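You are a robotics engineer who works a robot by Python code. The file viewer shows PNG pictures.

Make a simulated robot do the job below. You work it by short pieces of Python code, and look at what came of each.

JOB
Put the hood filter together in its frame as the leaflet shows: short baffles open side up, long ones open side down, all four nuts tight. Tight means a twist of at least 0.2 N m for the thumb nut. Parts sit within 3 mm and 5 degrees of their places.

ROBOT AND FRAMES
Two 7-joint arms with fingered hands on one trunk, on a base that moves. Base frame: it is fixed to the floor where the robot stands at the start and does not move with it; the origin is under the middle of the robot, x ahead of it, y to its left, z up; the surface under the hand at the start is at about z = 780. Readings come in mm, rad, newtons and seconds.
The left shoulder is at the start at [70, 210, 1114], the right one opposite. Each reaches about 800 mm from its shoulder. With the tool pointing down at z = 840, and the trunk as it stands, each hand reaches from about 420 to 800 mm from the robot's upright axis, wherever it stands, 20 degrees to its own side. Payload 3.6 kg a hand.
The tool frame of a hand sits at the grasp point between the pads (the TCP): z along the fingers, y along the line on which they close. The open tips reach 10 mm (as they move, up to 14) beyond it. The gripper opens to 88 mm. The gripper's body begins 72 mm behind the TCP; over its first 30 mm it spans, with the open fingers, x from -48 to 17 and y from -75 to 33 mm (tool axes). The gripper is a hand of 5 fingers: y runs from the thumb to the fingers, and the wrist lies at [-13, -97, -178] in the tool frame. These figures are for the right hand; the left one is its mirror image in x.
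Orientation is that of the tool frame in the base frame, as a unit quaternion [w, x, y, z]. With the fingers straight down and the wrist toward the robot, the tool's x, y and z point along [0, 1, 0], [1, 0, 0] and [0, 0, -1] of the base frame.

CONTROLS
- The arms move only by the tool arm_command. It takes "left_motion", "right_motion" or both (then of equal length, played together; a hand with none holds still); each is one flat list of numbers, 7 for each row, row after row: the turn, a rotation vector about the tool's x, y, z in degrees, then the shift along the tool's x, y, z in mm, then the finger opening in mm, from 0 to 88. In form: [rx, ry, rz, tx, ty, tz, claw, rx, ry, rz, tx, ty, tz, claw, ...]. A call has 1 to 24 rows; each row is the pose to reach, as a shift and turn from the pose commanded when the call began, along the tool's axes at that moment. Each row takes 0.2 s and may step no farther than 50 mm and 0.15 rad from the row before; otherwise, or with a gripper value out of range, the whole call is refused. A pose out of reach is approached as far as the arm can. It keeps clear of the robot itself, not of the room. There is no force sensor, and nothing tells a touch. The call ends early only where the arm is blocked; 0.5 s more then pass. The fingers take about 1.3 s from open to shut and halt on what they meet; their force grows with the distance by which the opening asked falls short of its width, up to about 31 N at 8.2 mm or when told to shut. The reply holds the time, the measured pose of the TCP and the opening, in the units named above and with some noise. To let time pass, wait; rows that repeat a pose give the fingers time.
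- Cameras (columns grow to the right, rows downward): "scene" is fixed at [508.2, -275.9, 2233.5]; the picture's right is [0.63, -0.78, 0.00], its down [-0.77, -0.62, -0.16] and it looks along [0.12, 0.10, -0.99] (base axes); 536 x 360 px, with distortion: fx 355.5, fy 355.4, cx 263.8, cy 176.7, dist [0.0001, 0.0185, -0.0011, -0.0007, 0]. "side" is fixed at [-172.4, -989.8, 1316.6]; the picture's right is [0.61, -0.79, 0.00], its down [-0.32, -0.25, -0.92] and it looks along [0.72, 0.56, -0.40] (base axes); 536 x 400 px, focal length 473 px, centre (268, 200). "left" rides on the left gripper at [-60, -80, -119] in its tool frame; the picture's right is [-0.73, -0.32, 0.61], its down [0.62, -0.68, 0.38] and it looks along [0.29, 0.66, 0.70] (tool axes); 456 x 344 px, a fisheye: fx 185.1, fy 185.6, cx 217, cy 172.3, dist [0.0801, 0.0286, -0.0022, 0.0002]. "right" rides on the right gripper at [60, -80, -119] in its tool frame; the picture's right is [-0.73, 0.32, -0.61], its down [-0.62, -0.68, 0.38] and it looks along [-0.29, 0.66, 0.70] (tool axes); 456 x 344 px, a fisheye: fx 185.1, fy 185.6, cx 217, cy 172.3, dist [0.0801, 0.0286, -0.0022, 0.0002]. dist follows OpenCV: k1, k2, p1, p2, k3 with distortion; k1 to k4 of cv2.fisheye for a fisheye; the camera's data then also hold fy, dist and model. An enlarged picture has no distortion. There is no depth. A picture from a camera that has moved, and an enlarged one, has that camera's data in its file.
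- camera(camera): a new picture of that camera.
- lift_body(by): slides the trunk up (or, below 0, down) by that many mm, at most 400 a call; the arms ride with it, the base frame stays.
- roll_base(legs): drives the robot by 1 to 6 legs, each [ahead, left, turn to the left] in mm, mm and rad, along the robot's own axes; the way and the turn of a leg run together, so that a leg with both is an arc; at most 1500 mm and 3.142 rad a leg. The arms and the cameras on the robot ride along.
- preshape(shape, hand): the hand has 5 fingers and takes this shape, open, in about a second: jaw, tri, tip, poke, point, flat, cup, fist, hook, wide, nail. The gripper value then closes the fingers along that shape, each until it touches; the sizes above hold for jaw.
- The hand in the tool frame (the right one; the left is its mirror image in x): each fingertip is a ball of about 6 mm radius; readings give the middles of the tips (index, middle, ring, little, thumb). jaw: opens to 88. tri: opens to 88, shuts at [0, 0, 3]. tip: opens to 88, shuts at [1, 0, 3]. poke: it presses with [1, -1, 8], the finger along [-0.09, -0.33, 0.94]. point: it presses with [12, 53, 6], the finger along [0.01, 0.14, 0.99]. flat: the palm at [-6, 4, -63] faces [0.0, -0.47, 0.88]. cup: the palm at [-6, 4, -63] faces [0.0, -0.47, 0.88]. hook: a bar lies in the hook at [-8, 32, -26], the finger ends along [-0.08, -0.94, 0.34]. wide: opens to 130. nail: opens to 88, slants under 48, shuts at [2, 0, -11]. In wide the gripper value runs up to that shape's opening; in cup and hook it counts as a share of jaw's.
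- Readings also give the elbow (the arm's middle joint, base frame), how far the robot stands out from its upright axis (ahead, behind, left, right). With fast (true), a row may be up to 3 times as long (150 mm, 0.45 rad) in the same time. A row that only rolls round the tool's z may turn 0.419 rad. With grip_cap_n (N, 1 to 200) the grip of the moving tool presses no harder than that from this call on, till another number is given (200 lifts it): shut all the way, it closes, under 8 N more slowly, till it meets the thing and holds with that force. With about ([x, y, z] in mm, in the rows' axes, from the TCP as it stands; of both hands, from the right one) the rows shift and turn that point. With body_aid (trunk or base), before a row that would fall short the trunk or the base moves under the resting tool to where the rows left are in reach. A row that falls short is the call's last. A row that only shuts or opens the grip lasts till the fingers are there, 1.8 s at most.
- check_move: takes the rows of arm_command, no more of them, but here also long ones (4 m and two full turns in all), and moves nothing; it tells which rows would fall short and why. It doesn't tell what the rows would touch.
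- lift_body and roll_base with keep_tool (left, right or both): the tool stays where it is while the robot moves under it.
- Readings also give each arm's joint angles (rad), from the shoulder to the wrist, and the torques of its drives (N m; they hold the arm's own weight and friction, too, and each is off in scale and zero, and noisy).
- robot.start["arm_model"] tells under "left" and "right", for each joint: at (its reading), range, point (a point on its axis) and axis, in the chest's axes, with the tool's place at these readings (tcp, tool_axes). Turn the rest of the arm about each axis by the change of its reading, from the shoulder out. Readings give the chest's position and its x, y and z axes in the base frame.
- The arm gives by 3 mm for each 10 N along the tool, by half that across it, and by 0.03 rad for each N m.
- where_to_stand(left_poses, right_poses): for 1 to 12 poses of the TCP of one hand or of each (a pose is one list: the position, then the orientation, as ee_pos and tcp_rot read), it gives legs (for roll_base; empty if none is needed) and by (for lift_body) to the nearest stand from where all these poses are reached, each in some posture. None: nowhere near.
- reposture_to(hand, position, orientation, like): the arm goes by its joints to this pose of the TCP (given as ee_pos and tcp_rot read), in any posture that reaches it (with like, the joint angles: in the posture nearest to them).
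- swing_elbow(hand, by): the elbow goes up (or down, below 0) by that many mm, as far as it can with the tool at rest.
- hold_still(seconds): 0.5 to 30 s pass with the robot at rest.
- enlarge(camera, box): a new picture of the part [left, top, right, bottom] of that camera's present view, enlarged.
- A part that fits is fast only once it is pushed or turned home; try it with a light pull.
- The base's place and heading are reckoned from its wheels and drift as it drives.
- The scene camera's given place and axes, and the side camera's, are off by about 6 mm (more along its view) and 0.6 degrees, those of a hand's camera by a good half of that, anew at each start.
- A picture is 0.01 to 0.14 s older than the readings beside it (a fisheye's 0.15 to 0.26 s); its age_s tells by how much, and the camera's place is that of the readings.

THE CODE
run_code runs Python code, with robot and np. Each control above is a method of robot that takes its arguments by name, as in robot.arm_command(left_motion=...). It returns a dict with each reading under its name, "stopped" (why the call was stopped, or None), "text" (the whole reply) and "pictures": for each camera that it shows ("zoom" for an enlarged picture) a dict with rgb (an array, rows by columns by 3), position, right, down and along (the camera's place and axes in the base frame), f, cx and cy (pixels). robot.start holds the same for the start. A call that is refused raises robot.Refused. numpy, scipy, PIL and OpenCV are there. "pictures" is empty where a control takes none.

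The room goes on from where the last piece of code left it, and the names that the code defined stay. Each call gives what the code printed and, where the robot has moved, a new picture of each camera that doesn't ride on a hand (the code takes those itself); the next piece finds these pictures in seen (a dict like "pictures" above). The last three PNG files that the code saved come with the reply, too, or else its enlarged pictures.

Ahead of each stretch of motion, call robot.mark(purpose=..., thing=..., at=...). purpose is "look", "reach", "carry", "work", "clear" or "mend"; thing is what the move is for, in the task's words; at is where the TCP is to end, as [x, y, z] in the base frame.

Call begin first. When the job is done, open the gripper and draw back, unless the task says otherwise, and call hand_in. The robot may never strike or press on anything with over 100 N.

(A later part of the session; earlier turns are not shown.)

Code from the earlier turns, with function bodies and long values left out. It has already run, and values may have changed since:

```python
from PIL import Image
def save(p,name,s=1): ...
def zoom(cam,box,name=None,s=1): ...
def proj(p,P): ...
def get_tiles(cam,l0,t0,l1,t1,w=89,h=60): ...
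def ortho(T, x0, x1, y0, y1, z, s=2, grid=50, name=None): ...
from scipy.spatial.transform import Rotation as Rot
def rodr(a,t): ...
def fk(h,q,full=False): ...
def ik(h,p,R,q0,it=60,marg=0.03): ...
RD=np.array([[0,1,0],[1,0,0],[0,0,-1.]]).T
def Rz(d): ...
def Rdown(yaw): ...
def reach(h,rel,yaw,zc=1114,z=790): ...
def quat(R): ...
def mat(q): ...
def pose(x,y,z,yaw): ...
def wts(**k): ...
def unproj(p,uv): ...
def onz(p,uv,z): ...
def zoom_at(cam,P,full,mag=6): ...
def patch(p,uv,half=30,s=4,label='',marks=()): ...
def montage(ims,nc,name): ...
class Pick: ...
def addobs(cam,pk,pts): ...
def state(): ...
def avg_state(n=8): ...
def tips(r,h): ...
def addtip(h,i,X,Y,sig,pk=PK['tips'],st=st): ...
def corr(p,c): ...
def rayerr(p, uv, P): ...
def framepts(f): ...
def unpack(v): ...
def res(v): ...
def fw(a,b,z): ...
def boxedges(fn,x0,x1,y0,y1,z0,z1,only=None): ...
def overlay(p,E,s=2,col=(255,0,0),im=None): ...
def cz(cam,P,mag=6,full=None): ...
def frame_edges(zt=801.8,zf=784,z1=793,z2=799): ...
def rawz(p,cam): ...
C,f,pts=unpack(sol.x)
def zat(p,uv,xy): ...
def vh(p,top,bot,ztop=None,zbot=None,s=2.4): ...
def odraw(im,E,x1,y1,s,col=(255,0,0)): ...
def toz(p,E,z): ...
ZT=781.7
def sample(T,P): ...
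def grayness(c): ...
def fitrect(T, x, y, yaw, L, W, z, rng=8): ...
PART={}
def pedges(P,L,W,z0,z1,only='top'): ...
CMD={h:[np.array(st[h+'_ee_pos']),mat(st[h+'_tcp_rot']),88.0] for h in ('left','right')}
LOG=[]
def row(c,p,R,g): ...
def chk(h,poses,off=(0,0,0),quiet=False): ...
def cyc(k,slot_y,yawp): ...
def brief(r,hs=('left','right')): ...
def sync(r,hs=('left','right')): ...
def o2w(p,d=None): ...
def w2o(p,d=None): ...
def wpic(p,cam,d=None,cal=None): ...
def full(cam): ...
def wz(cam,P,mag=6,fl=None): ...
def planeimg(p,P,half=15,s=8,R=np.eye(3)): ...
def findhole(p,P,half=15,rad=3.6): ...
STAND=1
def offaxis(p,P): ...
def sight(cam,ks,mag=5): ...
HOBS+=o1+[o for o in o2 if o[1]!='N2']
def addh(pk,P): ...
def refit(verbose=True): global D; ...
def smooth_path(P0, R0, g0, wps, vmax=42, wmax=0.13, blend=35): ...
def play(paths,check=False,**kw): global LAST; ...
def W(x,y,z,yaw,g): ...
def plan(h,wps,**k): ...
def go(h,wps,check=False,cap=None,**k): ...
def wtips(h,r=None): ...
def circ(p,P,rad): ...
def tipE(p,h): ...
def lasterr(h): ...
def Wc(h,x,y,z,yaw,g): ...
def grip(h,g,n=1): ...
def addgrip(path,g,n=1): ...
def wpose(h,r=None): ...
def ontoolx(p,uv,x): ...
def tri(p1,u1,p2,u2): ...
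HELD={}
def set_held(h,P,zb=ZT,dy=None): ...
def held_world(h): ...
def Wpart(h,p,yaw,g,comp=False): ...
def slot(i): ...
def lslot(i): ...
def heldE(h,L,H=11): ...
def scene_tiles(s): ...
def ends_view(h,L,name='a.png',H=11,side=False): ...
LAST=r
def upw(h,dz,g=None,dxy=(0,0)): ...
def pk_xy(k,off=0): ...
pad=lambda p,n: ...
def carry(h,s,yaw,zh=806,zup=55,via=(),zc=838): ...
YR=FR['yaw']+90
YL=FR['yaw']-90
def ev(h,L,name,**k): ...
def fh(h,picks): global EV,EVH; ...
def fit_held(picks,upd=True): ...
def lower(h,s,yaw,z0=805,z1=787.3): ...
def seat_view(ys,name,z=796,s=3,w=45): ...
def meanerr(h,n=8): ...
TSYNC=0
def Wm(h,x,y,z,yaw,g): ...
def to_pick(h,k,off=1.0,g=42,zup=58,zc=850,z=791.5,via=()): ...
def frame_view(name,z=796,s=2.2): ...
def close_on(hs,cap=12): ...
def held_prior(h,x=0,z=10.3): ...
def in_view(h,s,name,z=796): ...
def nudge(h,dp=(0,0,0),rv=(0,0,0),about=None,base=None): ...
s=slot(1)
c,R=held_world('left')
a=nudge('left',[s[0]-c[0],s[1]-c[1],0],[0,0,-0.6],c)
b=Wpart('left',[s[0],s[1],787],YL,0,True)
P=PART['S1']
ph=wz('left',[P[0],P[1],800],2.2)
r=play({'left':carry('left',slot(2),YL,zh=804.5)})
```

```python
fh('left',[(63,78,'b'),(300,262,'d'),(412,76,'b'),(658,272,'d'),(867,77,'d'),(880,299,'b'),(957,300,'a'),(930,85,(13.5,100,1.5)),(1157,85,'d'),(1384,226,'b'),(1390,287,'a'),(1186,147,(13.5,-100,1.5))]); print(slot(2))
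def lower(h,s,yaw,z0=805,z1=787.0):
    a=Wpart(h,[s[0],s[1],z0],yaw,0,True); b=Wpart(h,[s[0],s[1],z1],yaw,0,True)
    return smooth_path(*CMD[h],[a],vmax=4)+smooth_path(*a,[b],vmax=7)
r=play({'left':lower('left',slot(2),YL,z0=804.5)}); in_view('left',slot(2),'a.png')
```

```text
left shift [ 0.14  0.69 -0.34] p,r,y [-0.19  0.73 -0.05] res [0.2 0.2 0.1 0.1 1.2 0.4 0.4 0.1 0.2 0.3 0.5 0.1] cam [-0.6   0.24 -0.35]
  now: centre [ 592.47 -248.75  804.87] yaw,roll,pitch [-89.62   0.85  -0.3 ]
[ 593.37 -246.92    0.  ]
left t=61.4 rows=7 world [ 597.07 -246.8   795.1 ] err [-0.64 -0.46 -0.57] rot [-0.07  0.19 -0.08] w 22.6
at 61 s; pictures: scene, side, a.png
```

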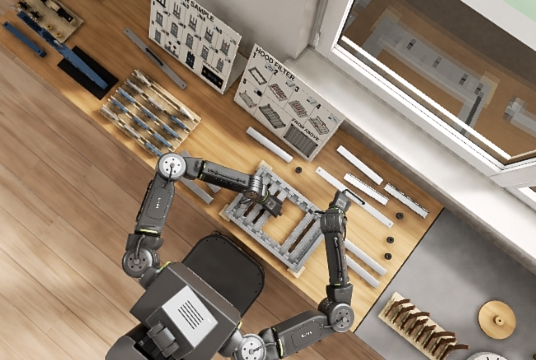

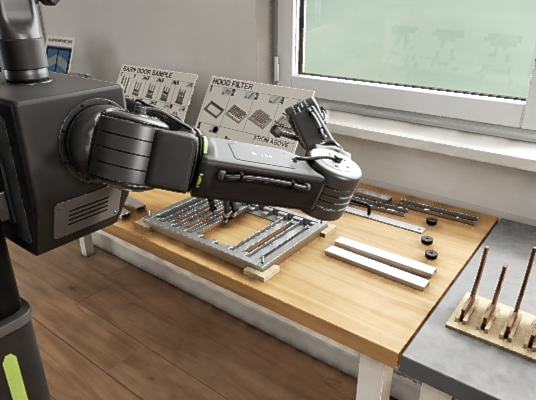

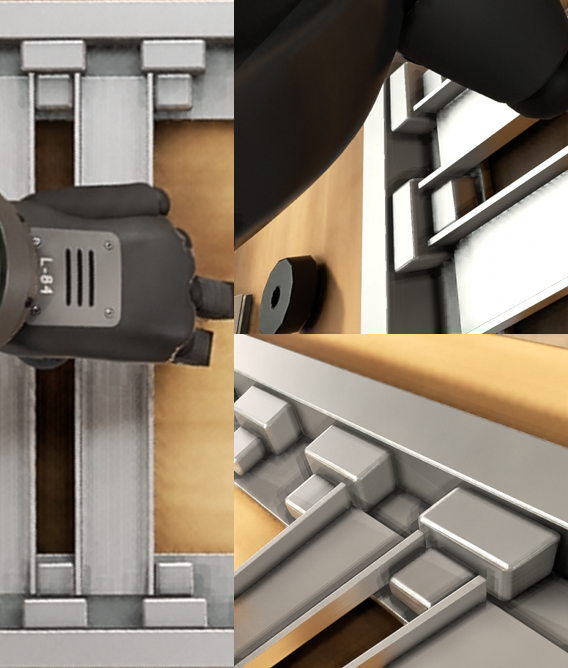

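```python
def chkB(h,poses,B,base=(131.9,-252.6)):
    off=(B[0]-base[0],B[1]-base[1],0); r=chk(h,poses,off,quiet=True); t=r['text'].split('\n')[0]; return t[:150]
for B in [(235,-330),(250,-330),(250,-290),(250,-380),(265,-330)]:
    print(B)
    print('  ',chkB('right',cyc('S5',-339,90)+cyc('S6',-293,90)+cyc('L4',-408,90),B))
    print('  ',chkB('right',cyc('L4',-408,90)+cyc('L5',-362,90)+cyc('L6',-316,90),B))
    print('  ',chkB('left',cyc('L3',-178,-90)+cyc('L2',-224,-90)+cyc('L1',-270,-90),B))
```

```text
(235, -330)
   every row is in reach
   every row is in reach
   left hand would fall short: row 13, 14, 15, 16 (row 13: joint 4 at its end (1 is at the shoulder); short by 212.0 mm and 1.012 rad; another posture of
(250, -330)
   every row is in reach
   every row is in reach
   left hand would fall short: row 13, 14, 15, 16 (row 13: joint 4 at its end (1 is at the shoulder); short by 237.0 mm and 1.134 rad; another posture of
(250, -290)
   every row is in reach
   every row is in reach
   left hand would fall short: row 7, 9, 10, 13, 14, 15, 16 (row 7: joint 4 at its end (1 is at the shoulder); short by 151.0 mm and 0.82 rad; another po
(250, -380)
   right hand would fall short: row 13, 14, 15, 16 (row 13: the arm would meet the other arm; short by 337.0 mm and 1.344 rad; another posture of the arm
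   right hand would fall short: row 13, 16 (row 13: joint 4 at its end (1 is at the shoulder); short by 130.0 mm and 0.716 rad; another posture of the ar
   left hand would fall short: row 16 (row 16: joint 4 at its end (1 is at the shoulder); short by 247.0 mm and 1.047 rad; another posture of the arm rea
(265, -330)
   every row is in reach
   right hand would fall short: row 13, 16 (row 13: joint 4 at its end (1 is at the shoulder); short by 173.0 mm and 0.977 rad; another posture of the ar
   left hand would fall short: row 10, 13, 14, 15, 16 (row 10: joint 4 at its end (1 is at the shoulder); short by 230.0 mm and 1.047 rad; another postur
at 61 s; pictures: scene, side
```

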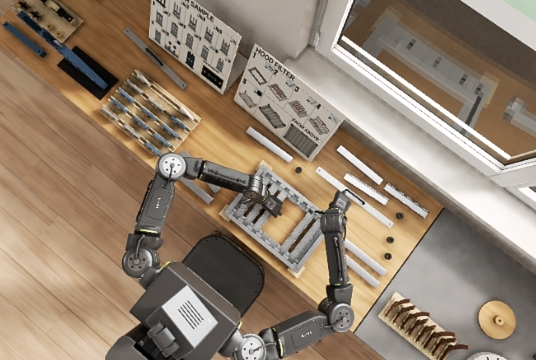

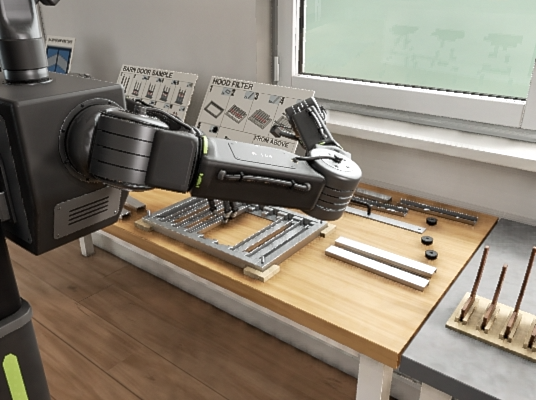

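```python
robot.mark(purpose='clear',thing='short baffle',at=list(slot(2)[:2])+[850])
r=play({'left':grip('left',34)})
for k in('L1','L2','L3'): PART[k][1]-=0   # long ones were fitted on their top face
robot.mark(purpose='reach',thing='long baffle',at=list(PART['L1'][:2])+[792])
r=play({'left':to_pick('left','L1',off=0.5,g=40,z=792.5)}); brief(r,['left'])
P=PART['L1']; ph=wz('left',[P[0],P[1],800],2.0); Image.fromarray(overlay(ph,pedges(P,224,30,ZT,ZT+12,None)+tipE(ph,'left'),1.4)).save('a.png')
frame_view('b.png');
```

```text
left t=63.4 rows=1 world [ 597.17 -246.8   795.  ] err [-0.54 -0.46 -0.67] rot [-0.07  0.19 -0.08] w 32.9
NOT RUN: left hand would fall short: row 14 (row 14: joint 4 at its end (1 is at the shoulder); short by 26.0 mm and 0.122 rad; another posture of the arm reaches the last pose; with body_aid the robot looks for a place from which the rows are in reach)
left fingertips at the last pose, as now bent (base frame): [[493.0, 71.0, 788.0], [493.0, 87.0, 789.0], [465.0, 100.0, 844.0], [464.0, 110.0, 849.0], [446
Traceback (most recent call last):
  File "code49", line 6, in <module>
    r=play({'left':to_pick('left','L1',off=0.5,g=40,z=792.5)}); brief(r,['left'])
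  File "code21", line 58, in play
    if 'fall short' in t: print('NOT RUN:',t[:400]); raise RuntimeError('short')
                                                     ^^^^^^^^^^^^^^^^^^^^^^^^^^^
RuntimeError: short
at 63 s; pictures: scene, side
```

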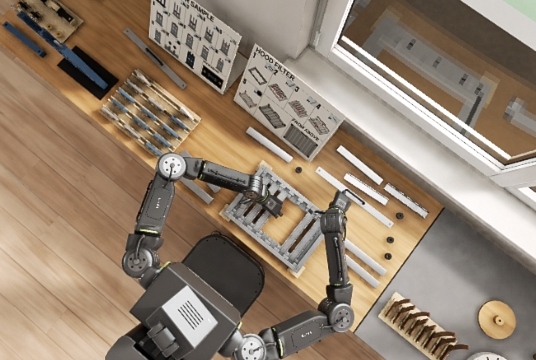

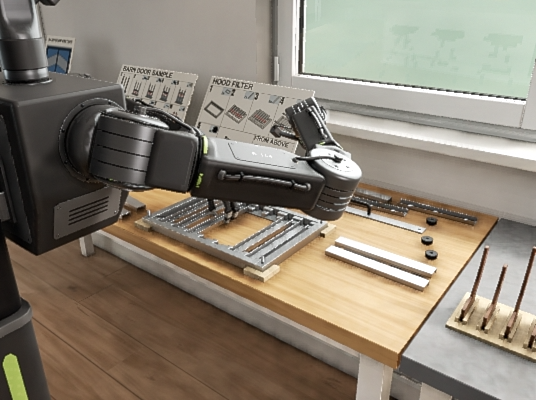

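```python
def test(paths):
    n=max(len(v) for v in paths.values()); paths={h:v+[v[-1]]*(n-len(v)) for h,v in paths.items()}
    idx=np.unique(np.round(np.linspace(0,n-1,min(n,24))).astype(int))
    a={h+'_motion':[float(x) for i in idx for x in row(CMD[h],*v[i])] for h,v in paths.items()}
    t=robot.check_move(**a)['text']; t=[l[:170] for l in t.split('\n') if 'fingertips' not in l]; return t
for zc,via in ((825,[W(560,-10,850,-30,38)]),(820,[W(550,40,845,-20,38)]),(830,[W(540,60,845,-20,38)])):
    pl=to_pick('left','L1',off=0.5,g=40,z=792.5,zc=zc,via=via); print(len(pl),test({'left':pl}))
```

```text
18 ['every row is in reach']
18 ['every row is in reach']
18 ['every row is in reach']
at 63 s; pictures: scene, side
```

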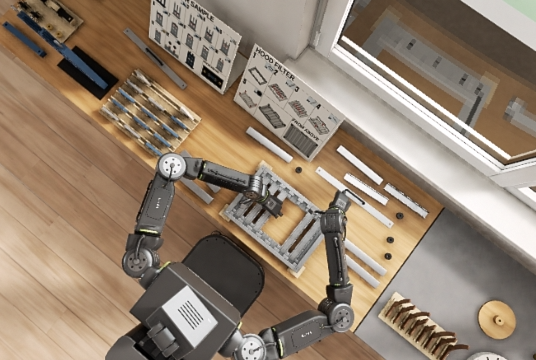

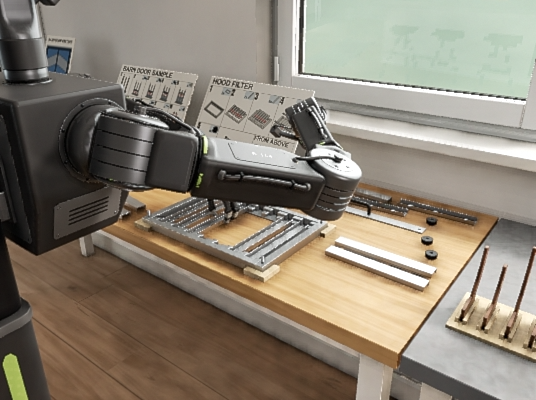

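```python
r=play({'left':pl}); brief(r,['left'])
P=PART['L1']; ph=wz('left',[P[0],P[1],800],2.0); Image.fromarray(overlay(ph,pedges(P,224,30,ZT,ZT+12,None)+tipE(ph,'left'),1.4)).save('a.png')
frame_view('b.png');
```

```text
left t=68.2 rows=18 world [470.05  77.41 791.8 ] err [-1.29 -0.14 -0.61] rot [ 0.03 -0.22 -0.01] w 37.2
t 68.2 stopped None base [131.9, -252.6, 0.004] chest [132.4, -250.6, 1113.8]
  left [470.1, 79.4, 791.4] ypr [-0.81 -0.32  0.16] w 37.2 q [1.522, 1.724, -2.169, 2.443, 0.393, -0.798, 1.185] elb [175.0, 268.8, 1097.8]
at 68 s; pictures: scene, side, a.png, b.png
```

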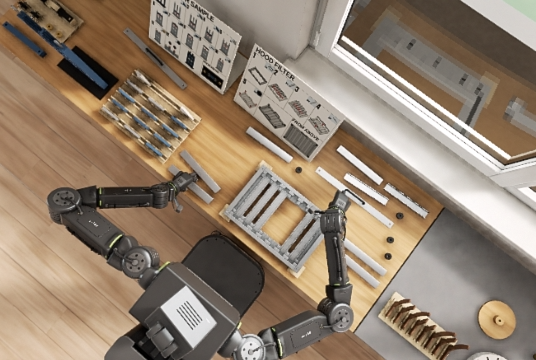

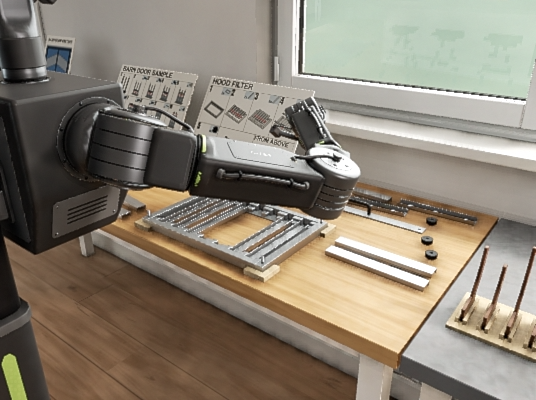

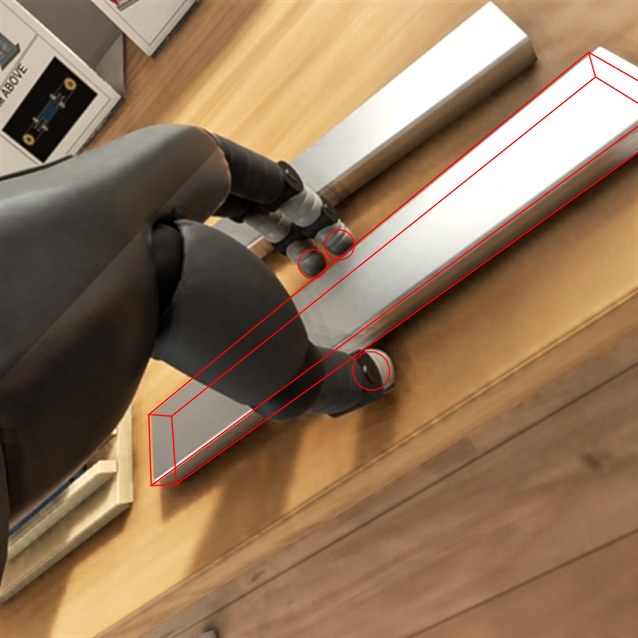

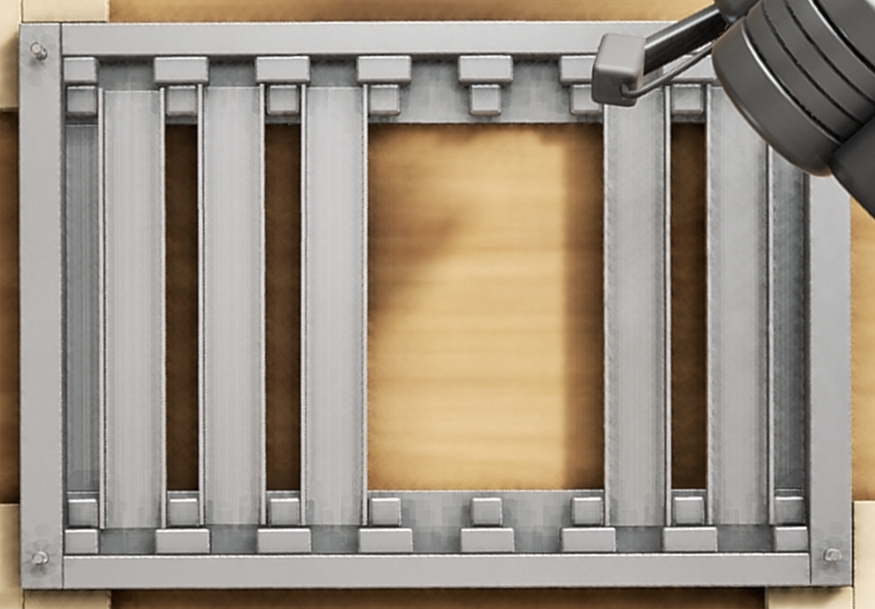

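```python
close_on(['left'],15); held_prior('left',-1,10.2)
robot.mark(purpose='carry',thing='long baffle',at=[497,57,862])
r=go('left',[upw('left',30,0),W(500,60,862,-50,0)],blend=30,vmax=35)
robot.mark(purpose='reach',thing='short baffle',at=list(PART['S5'][:2])+[792])
def roll(dx,dy):
    global LAST,STAND,TSYNC
    b0=np.array(LAST['robot x, y, heading']); E={h:meanerr(h) for h in CMD}
    r=robot.roll_base(legs=[[dx,dy,0]]); LAST=r; b1=np.array(r['robot x, y, heading']); STAND+=1
    Q=Rz(np.degrees(b1[2]-b0[2]))
    for h in CMD:
        CMD[h][0]=Q@(CMD[h][0]-[b0[0],b0[1],0])+[b1[0],b1[1],0]; CMD[h][1]=Q@CMD[h][1]
        print(h,'reading - carried command',np.array(r[h+'_ee_pos'])-CMD[h][0],np.degrees(Rot.from_matrix(mat(r[h+'_tcp_rot'])@CMD[h][1].T).as_rotvec()),'before',E[h][0])
    brief(r); return r
r=roll(113,-77)
o1,i1,f1=sight('left',['N1','B1L','B1R','N2','N3','N4']); o2,i2,f2=sight('right',['N1','B1L','B1R','N2','N3','N4'])
montage(i1+i2,6,'a.png')
def stud_pick(name,ks=('stFL','stFR','stNL','stNR'),hs=('left','right')):
    items=[]
    for cam in hs:
        fl=full(cam)
        for k in ks:
            u,v=proj(fl,pts[k])
            if 10<u<446 and 10<v<334 and offaxis(fl,pts[k])<60:
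                p=wz(cam,pts[k],5,fl); items.append((cam+' '+k,p,proj(p,pts[k]),[proj(p,pts[k])]))
    return Pick(items,5,name,half=60,sc=2) if items else None
pk=stud_pick('b.png')
```

```text
left t=69.6 rows=1 world [470.05  77.41 791.7 ] err [-1.29 -0.14 -0.71] rot [ 0.03 -0.22 -0.01] w 22.5
[[-7.1, 17.9, 3.9], [7.0, 18.0, 2.9], [21.7, -6.3, -51.1], [30.8, -6.9, -56.1], [0.3, -20.3, 1.9]]
left t=72.3 rows=10 world [498.61  60.04 862.  ] err [-1.39  0.03  0.  ] rot [-0.36 -0.01  0.21] w 0.0
left reading - carried command [-0.35 -6.27  0.1 ] [-0.25  0.03  0.19] before [-1.04  0.01 -0.44]
right reading - carried command [ 0.49 -6.51  1.  ] [-0.01  0.16 -0.04] before [-0.67 -0.3   0.49]
t 74.7 stopped None base [241.8, -323.7, 0.007] chest [244.2, -325.9, 1114.9]
  left [608.7, -14.2, 861.7] ypr [-49.5   -0.18  -0.19] w 0.0 q [1.45, 1.695, -1.73, 2.234, 1.696, -0.738, -0.468] elb [298.7, 192.3, 1110.4]
  right [877.1, -489.0, 885.6] ypr [5.27 0.16 0.01] w 41.4 q [1.18, 0.649, -1.145, 1.539, 0.826, -1.246, 0.747] elb [560.8, -699.5, 1026.4]
left N1 [-0.19 -2.08  0.  ] 1.97
left B1L [ 1.27 -3.14  0.  ] 1.29
left B1R [ 1.46 -5.8   0.  ] 0.57
left N2 [ 2.93 -8.08  0.  ] 0.66
left N3 [ 0.97 -6.22  0.  ] 0.7
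right B1L [-1.15  1.77  0.  ] 1.61
right B1R [-1.41  0.91  0.  ] 1.41
right N2 [-1.05  0.75  0.  ] 1.74
at 81 s; pictures: scene, side, a.png, b.png
```

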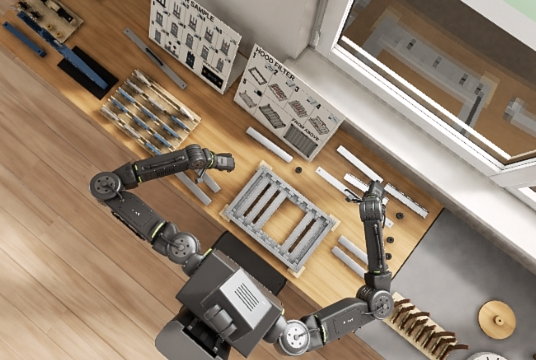

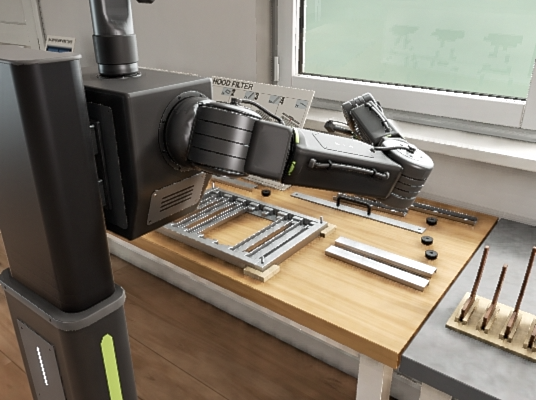

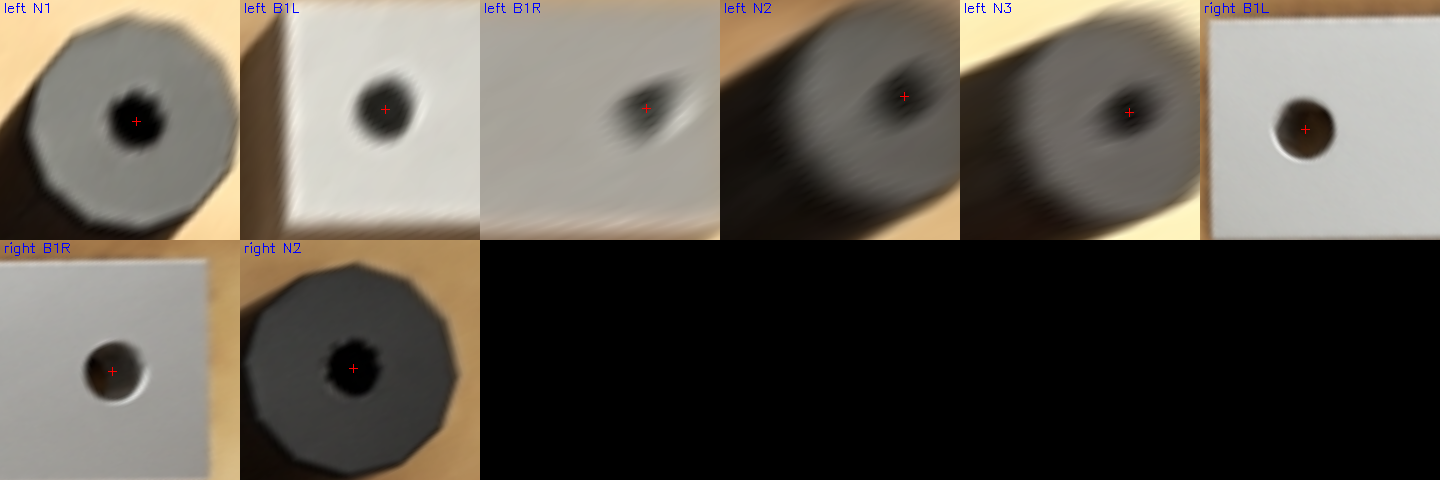

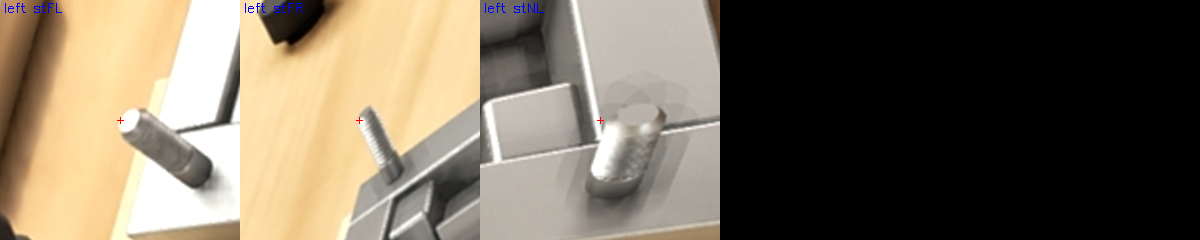

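```python
fs=full('scene'); T=[wz('scene',[x,y,790],4,fs) for x in(430,540) for y in(0,130)]
ortho(T,380,680,-120,260,794,s=2.4,grid=50,name='a.png')
save(full('left'),'b.png',2)
```

```text
at 85 s; pictures: a.png, b.png
```

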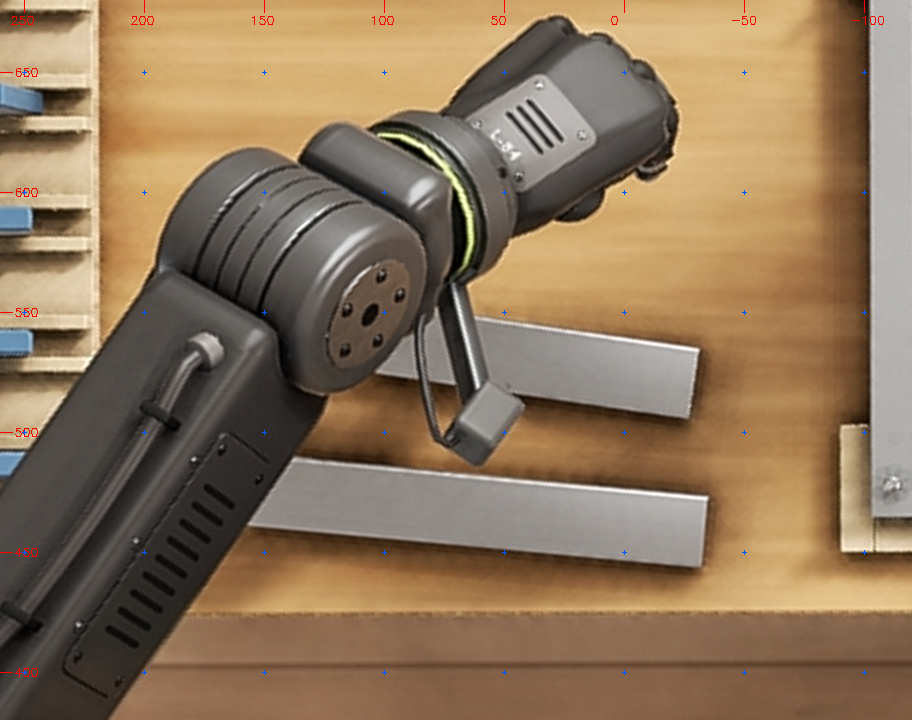

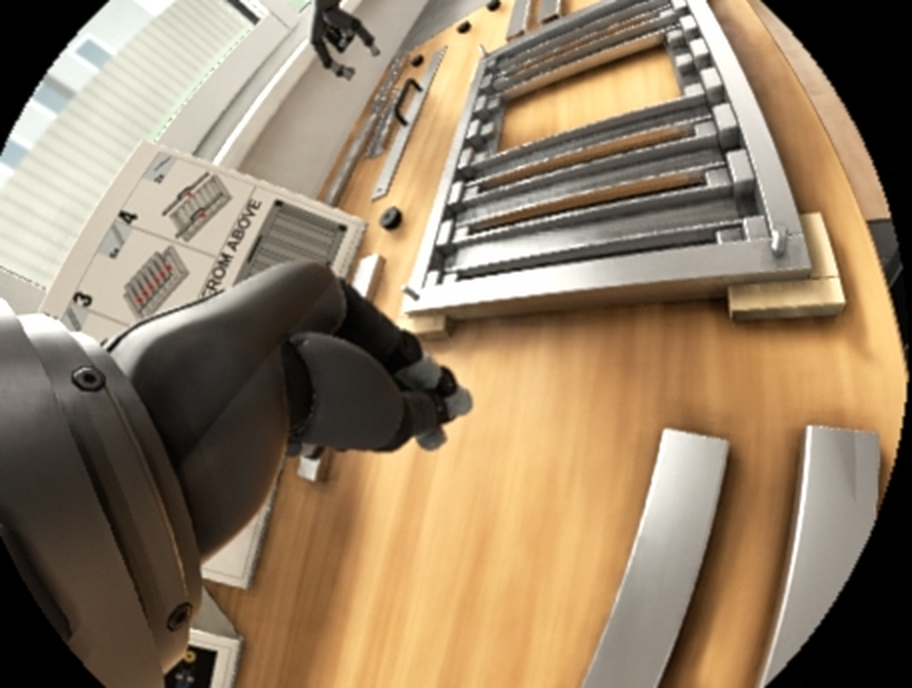

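```python
for h in CMD: CMD[h][0]=CMD[h][0]+[0.9,-6.2,0]
HOBS+=[o for o in o1 if o[1] in('N1','B1L')]+o2
addh(pk,[(131,121),(369,109),(637,115)])
refit()
def land(h,x,y,a,g,z,zc,pre=(),blend=45,vmax=42):
    p=plan(h,list(pre)+[Wm(h,x,y,zc,a,g),Wm(h,x,y,z+9,a,g)],blend=blend,vmax=vmax)
    return p+[Wm(h,x,y,z+3.5,a,g),Wm(h,x,y,z,a,g)]
x,y=pk_xy('S5',1.5)
r=play({'right':land('right',x,y,PART['S5'][2],40,791,845,vmax=30)}); brief(r,['right'])
def pick_view(h,k,name,s=1.2):
    P=PART[k]; ph=wz(h,[P[0],P[1],800],2.0); Image.fromarray(overlay(ph,pedges(P,200 if k[0]=='S' else 224,30,ZT,ZT+12,None)+tipE(ph,h),s)).save(name)
pick_view('right','S5','a.png')
```

```text
left [-0.28  0.19 -0.08] [-0.75 -0.22  4.97]
right [-0.07 -0.05 -0.21] [-0.43 -0.92  1.  ]
D [array([-0.36,  0.59,  0.34, -0.05]), array([-0.8 , -2.03,  0.34, -0.2 ]), array([ 1.12, -3.15,  0.34, -0.23])] sd 0.7071691557680171 [0.72 0.71 0.09] cost 20.7 166
right t=89.7 rows=7 world [ 909.13 -495.2   790.74] err [-1.73  0.39  0.23] rot [-0.06  0.33  0.04] w 39.6
t 89.7 stopped None base [241.8, -323.7, 0.007] chest [244.0, -325.7, 1114.9]
  right [908.8, -490.8, 790.4] ypr [5.27 0.16 0.01] w 39.6 q [1.068, 0.527, -1.175, 1.244, 0.745, -1.012, 0.665] elb [560.6, -667.7, 990.1]
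at 91 s; pictures: scene, side, a.png
```

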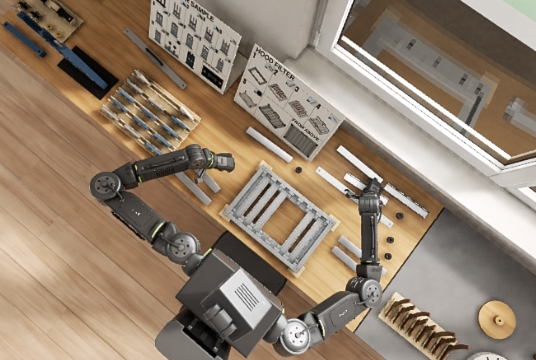

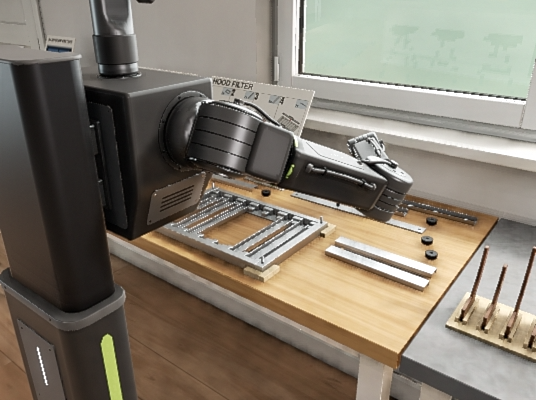

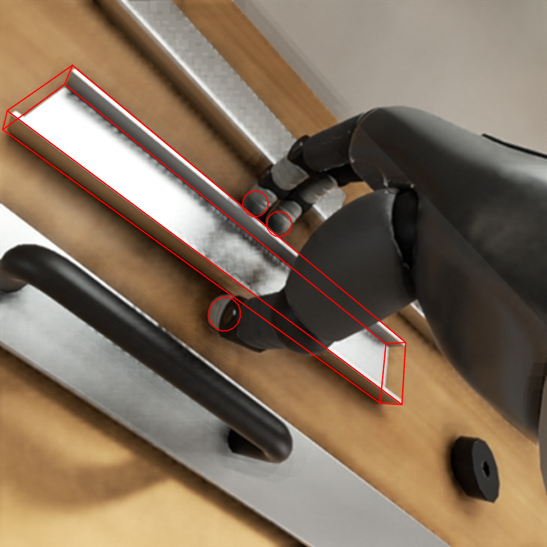

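```python
close_on(['right'],12); held_prior('right',0,9.3)
robot.mark(purpose='carry',thing='short baffle',at=list(slot(4)[:2])+[798])
pr=carry('right',slot(4),YR,zh=805,zup=66,zc=842)
r=play({'right':pr,'left':grip('left',42,len(pr))}); brief(r,['right']); ev('right',200,'a.png')
```

```text
right t=94.3 rows=1 world [ 909.03 -495.3   790.94] err [-1.83  0.29  0.43] rot [-0.06  0.33  0.04] w 23.5
[[7.1, 17.8, 3.5], [-6.7, 17.7, 3.5], [-21.1, -5.6, -49.5], [-29.4, -5.6, -54.8], [0.1, -19.9, 2.5]]
right t=98.6 rows=16 world [ 592.25 -337.84  815.84] err [-1.38  0.    1.54] rot [-0.12  0.23  0.07] w 22.5
left t=98.6 rows=16 world [610.62 -17.11 862.14] err [-1.55  0.23  0.2 ] rot [-0.25  0.03  0.19] w 39.9
t 98.6 stopped None base [241.8, -323.7, 0.007] chest [243.1, -325.7, 1112.5]
  right [591.3, -334.7, 815.5] ypr [90.46  0.11  0.23] w 22.5 q [0.99, 0.712, -1.36, 2.169, 1.239, -1.03, -0.213] elb [527.2, -715.2, 982.3]
at 99 s; pictures: scene, side, a.png
```

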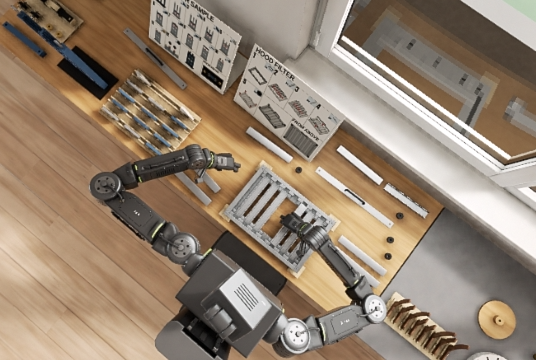

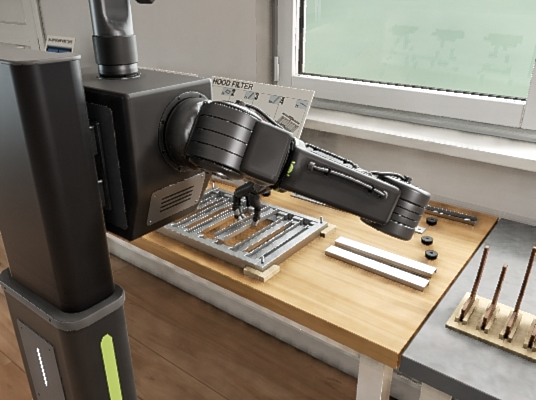

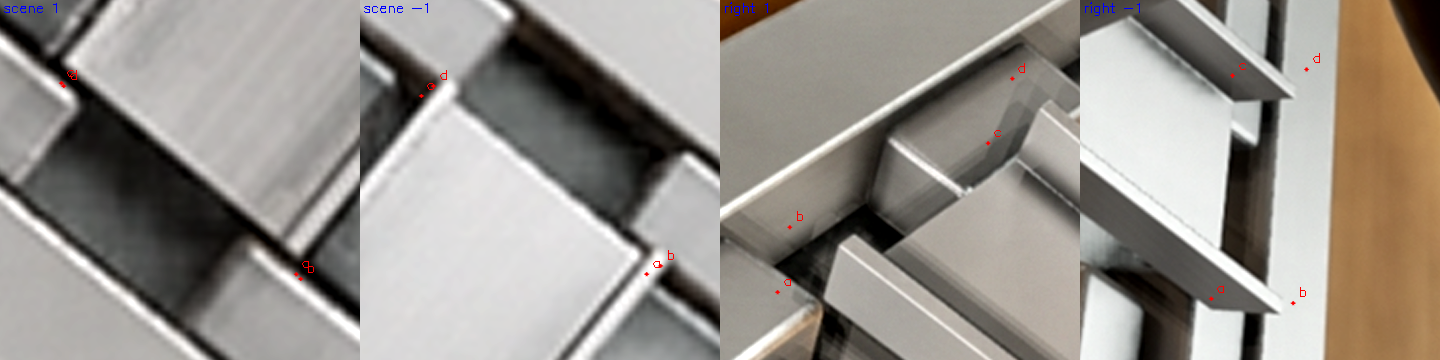

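```python
fh('right',[(302,255,'b'),(63,63,'d'),(441,82,'d'),(667,255,'b'),(840,244,'b'),(826,303,'a'),(1053,100,'d'),(1018,157,(13.5,100,1.5)),(1295,96,'d'),(1282,313,'b'),(1209,308,'a'),(1232,102,(13.5,-100,1.5))]); print(slot(4))
r=play({'right':lower('right',slot(4),YR,z0=805)}); in_view('right',slot(4),'a.png')
ps=wz('side',wpose('right')[0]+[0,10,10],6); Image.fromarray(overlay(ps,tipE(ps,'right'),1.6)).save('b.png')
```

```text
right shift [ 1.45  0.38 -1.06] p,r,y [ 1.22  0.92 -0.45] res [0.3 0.2 0.6 0.2 0.2 0.4 0.2 0.2 1.4 0.4 0.8 0.2] cam [-0.83 -1.28 -1.38]
  now: centre [ 593.67 -338.56  805.49] yaw,roll,pitch [89.8   1.04  1.44]
[ 593.63 -338.92    0.  ]
right t=100.1 rows=6 world [ 592.05 -337.94  799.74] err [-1.28  0.47  3.95] rot [-0.24  0.18  0.26] w 22.5
at 100 s; pictures: scene, side, a.png, b.png
```

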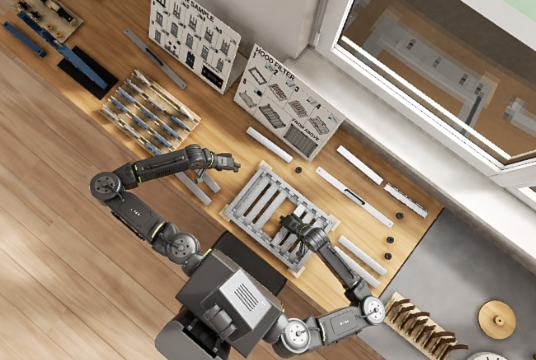

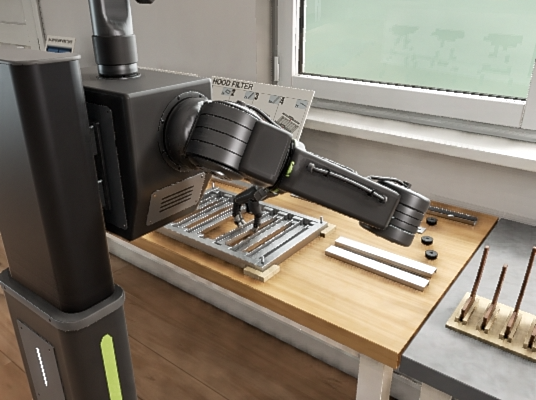

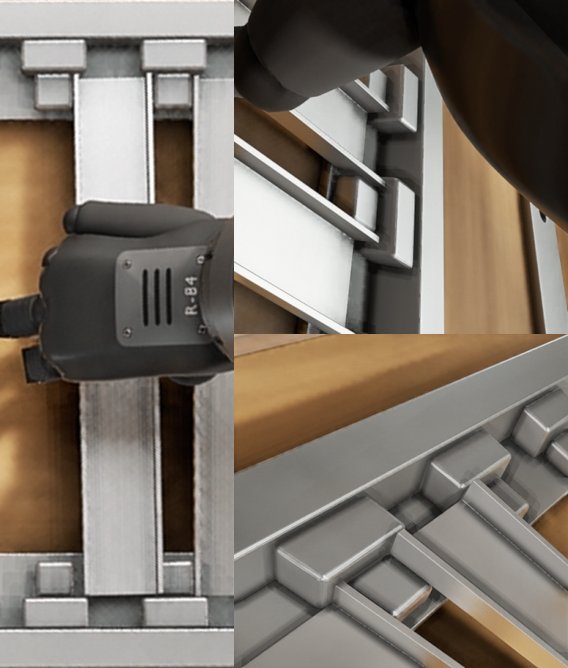

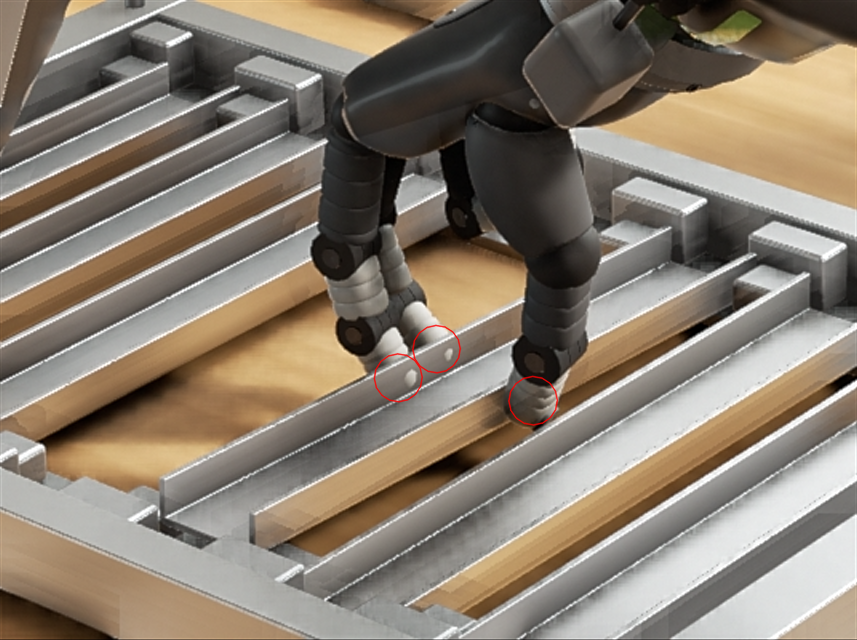

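```python
ev('right',200,'a.png'); print(LAST['right_fingertips'])
```

```text
[[7.3, 17.1, 4.5], [-8.1, 17.3, 3.1], [-20.7, -3.5, -54.9], [-31.6, -4.2, -59.4], [-0.6, -19.9, 2.3]]
at 100 s; pictures: a.png
```

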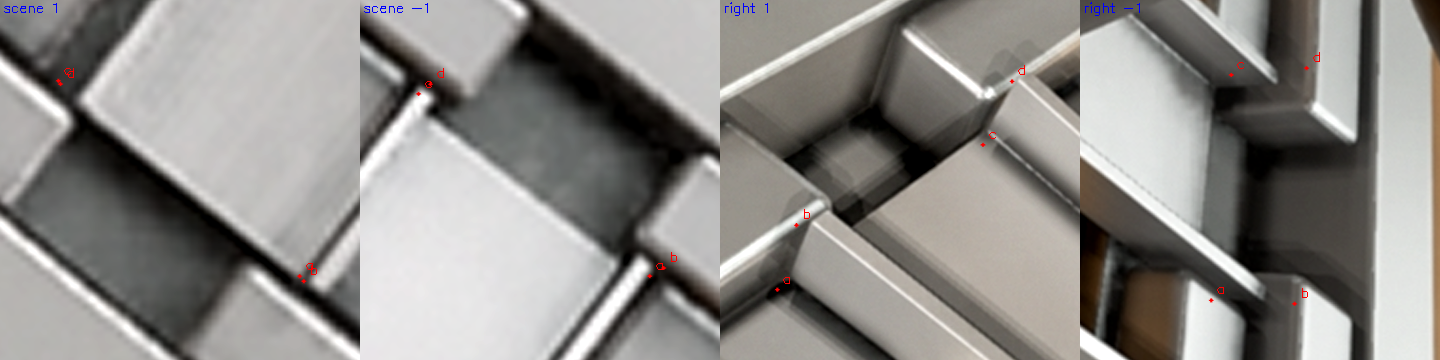

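```python
h='right'; print('in hand before',np.degrees(Rot.from_matrix(RD@HELD[h][1]).as_rotvec()))
fh(h,[(324,292,'b'),(77,99,'d'),(419,88,'d'),(653,263,'b'),(811,222,'b'),(795,282,'a'),(1028,72,'d'),(992,131,(13.5,100,1.5)),(1278,78,'d'),(1264,298,'b'),(1215,87,(13.5,-100,1.5))]); s=slot(4); print(s)
print('in hand now',np.degrees(Rot.from_matrix(RD@HELD[h][1]).as_rotvec())); brief(LAST,[h])
c,R=held_world(h); ya=Rot.from_matrix(R).as_euler('ZYX',degrees=True)[0]
robot.mark(purpose='mend',thing='short baffle',at=list(s[:2])+[798])
a=nudge(h,[0,0,3.5]); b=nudge(h,[s[0]-c[0],s[1]-c[1],4],[0,0,YR-ya],c)
r=play({h:[a]+smooth_path(*a,[b],vmax=2.5)}); ev(h,200,'a.png')
```

```text
in hand before [ 1.22  0.92 -0.45]
right shift [-0.49 -0.57 -0.15] p,r,y [ 2.91 -0.56  0.72] res [0.  0.2 0.2 0.3 0.2 0.6 0.3 0.1 0.8 0.6 0.3] cam [-0.93 -0.59 -0.86]
  now: centre [ 593.25 -339.04  789.27] yaw,roll,pitch [91.06 -0.45  2.87]
[ 593.63 -338.92    0.  ]
in hand now [4.14 0.34 0.24]
t 100.1 stopped None base [241.8, -323.7, 0.007] chest [241.7, -326.0, 1112.4]
  right [591.1, -334.8, 799.4] ypr [91.04 -0.79 -1.27] w 22.5 q [0.949, 0.724, -1.375, 2.159, 1.196, -0.981, -0.251] elb [519.8, -717.1, 973.4]
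right t=100.9 rows=2 world [ 592.15 -337.64  801.74] err [-1.57  0.65  1.95] rot [-0.34  0.31  0.13] w 22.1
at 101 s; pictures: scene, side, a.png
```

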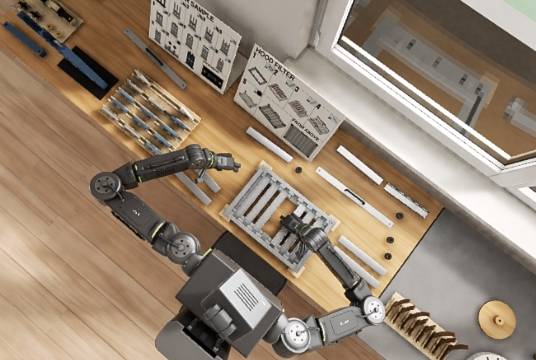

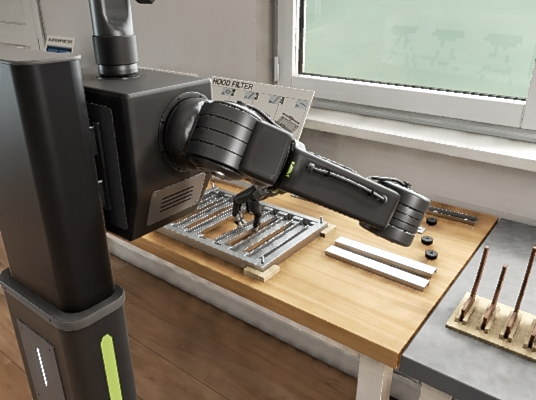

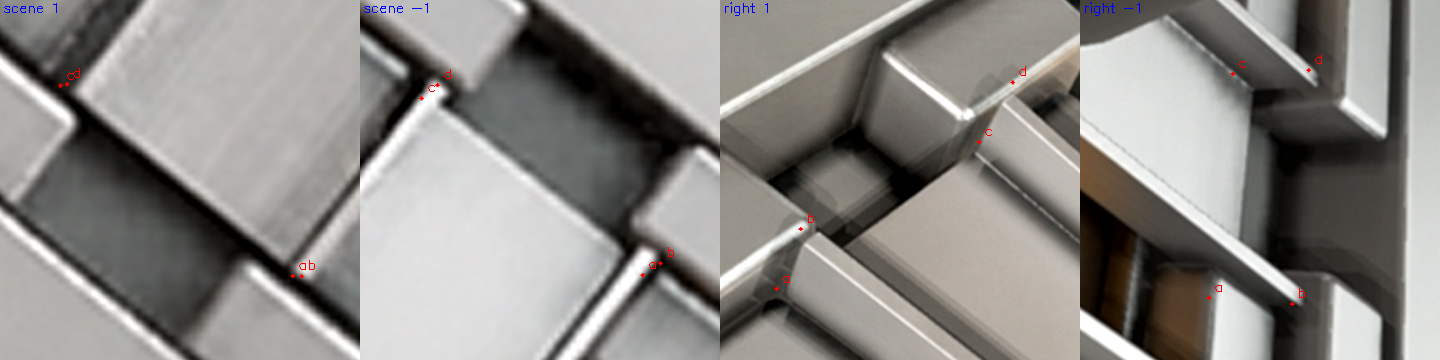

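```python
fh(h,[(310,282,'b'),(73,93,'d'),(432,85,'d'),(659,257,'b'),(803,240,'b'),(789,302,'a'),(1014,94,'d'),(982,153,(13.5,100,1.5)),(1317,82,'d'),(1302,306,'b'),(1254,90,(13.5,-100,1.5))]); print(s)
def finish(h,s,yaw,z1):
    c,R=held_world(h); ya=Rot.from_matrix(R).as_euler('ZYX',degrees=True)[0]
    a=nudge(h,[s[0]-c[0],s[1]-c[1],0],[0,0,yaw-ya],c); b=Wpart(h,[s[0],s[1],z1],yaw,0,True)
    return [a]+smooth_path(*a,[b],vmax=5)
r=play({h:finish(h,s,YR,787)}); in_view(h,s,'a.png')
```

```text
right shift [-0.02 -0.27  0.1 ] p,r,y [-0.19 -0.16  0.41] res [0.1 0.1 0.3 0.3 0.4 0.5 0.4 0.2 0.9 0.5 0.4] cam [-0.7  -0.36 -0.28]
  now: centre [ 593.29 -339.05  791.37] yaw,roll,pitch [90.43 -0.53  2.79]
[ 593.63 -338.92    0.  ]
right t=102.2 rows=4 world [ 591.25 -337.14  796.54] err [-2.3   0.92  1.2 ] rot [-0.06  0.24  0.05] w 22.1
at 102 s; pictures: scene, side, a.png
```

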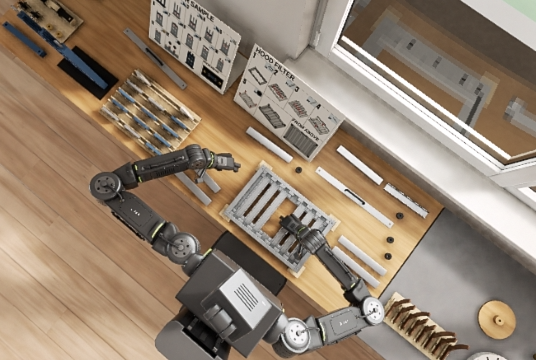

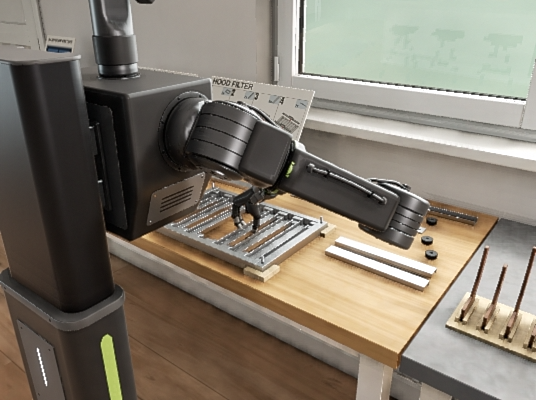

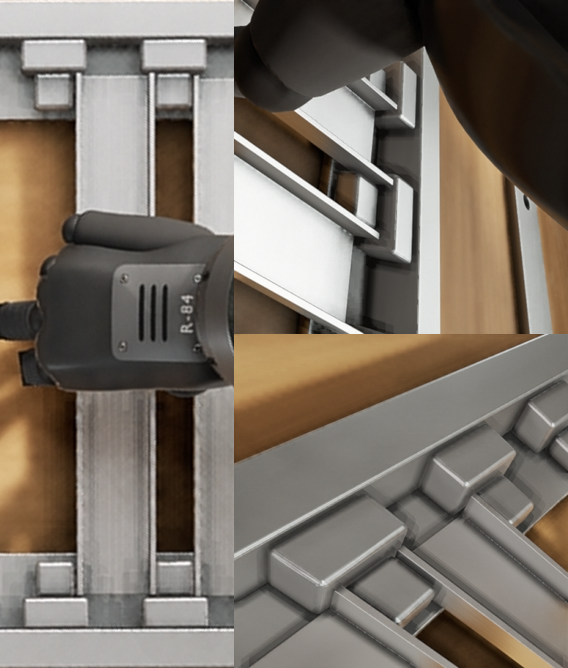

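```python
robot.mark(purpose='clear',thing='short baffle',at=list(slot(4)[:2])+[850])
r=play({'right':grip('right',34)})
LOG[:]=[l for l in LOG if l[2][2]<3]
robot.mark(purpose='reach',thing='short baffle',at=list(PART['S6'][:2])+[792])
r=play({'right':to_pick('right','S6',off=1,g=42,z=791.3,zup=62,zc=850)}); brief(r,['right']); pick_view('right','S6','a.png')
```

```text
right t=103.6 rows=1 world [ 591.36 -336.64  796.54] err [-2.2   1.42  1.2 ] rot [-0.06  0.24  0.05] w 34.8
right t=108.3 rows=19 world [ 974.81 -651.56  790.54] err [-1.22  1.22  0.31] rot [-0.19  0.15  0.13] w 41.6
t 108.3 stopped None base [241.8, -323.7, 0.007] chest [244.2, -325.5, 1114.2]
  right [975.1, -646.9, 790.2] ypr [ 2.27 -0.08 -0.08] w 41.6 q [1.215, 0.417, -1.075, 0.45, 1.164, -0.775, -0.068] elb [593.1, -633.1, 1025.0]
at 108 s; pictures: scene, side, a.png
```

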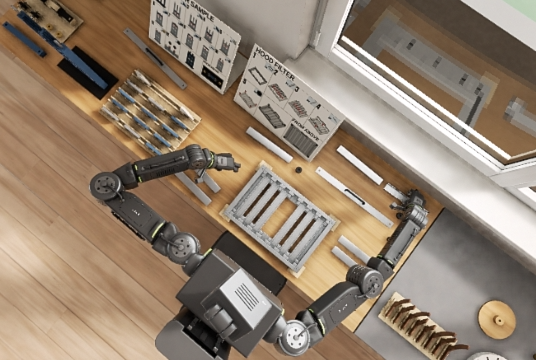

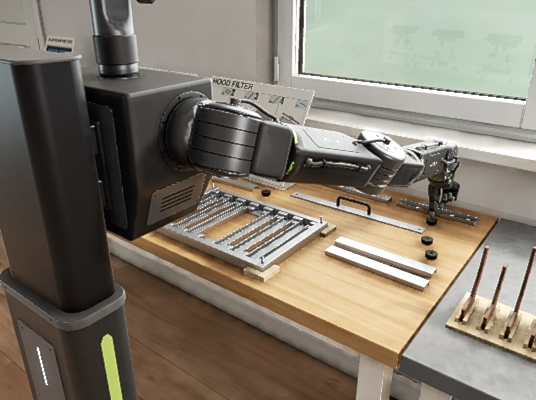

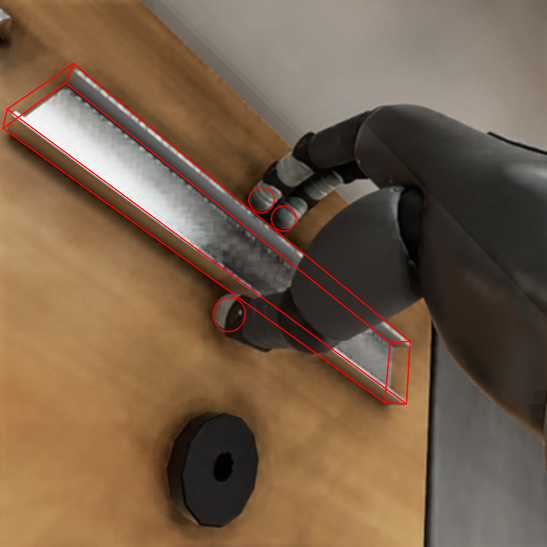

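```python
close_on(['right'],12); held_prior('right',-1.3,10)
robot.mark(purpose='carry',thing='short baffle',at=list(slot(3)[:2])+[800])
r=play({'right':carry('right',slot(3),YR,zh=804,zup=62,zc=842)}); brief(r,['right']); ev('right',200,'a.png')
```

```text
right t=109.6 rows=1 world [ 974.81 -651.86  790.84] err [-1.22  0.92  0.61] rot [-0.19  0.15  0.13] w 26.3
[[7.4, 19.1, 2.9], [-7.0, 18.3, 3.0], [-20.2, -5.8, -48.8], [-31.5, -7.0, -53.4], [0.5, -19.7, 1.0]]
right t=114.1 rows=17 world [ 590.83 -291.44  813.24] err [-1.37  0.99 -0.76] rot [-0.23  0.11  0.07] w 24.1
t 114.1 stopped None base [241.8, -323.7, 0.007] chest [244.5, -326.2, 1114.6]
  right [589.7, -288.3, 812.9] ypr [90.46  0.23  0.12] w 24.1 q [0.995, 0.555, -1.381, 2.1, 1.161, -1.059, -0.119] elb [546.9, -671.7, 968.3]
at 114 s; pictures: scene, side, a.png
```

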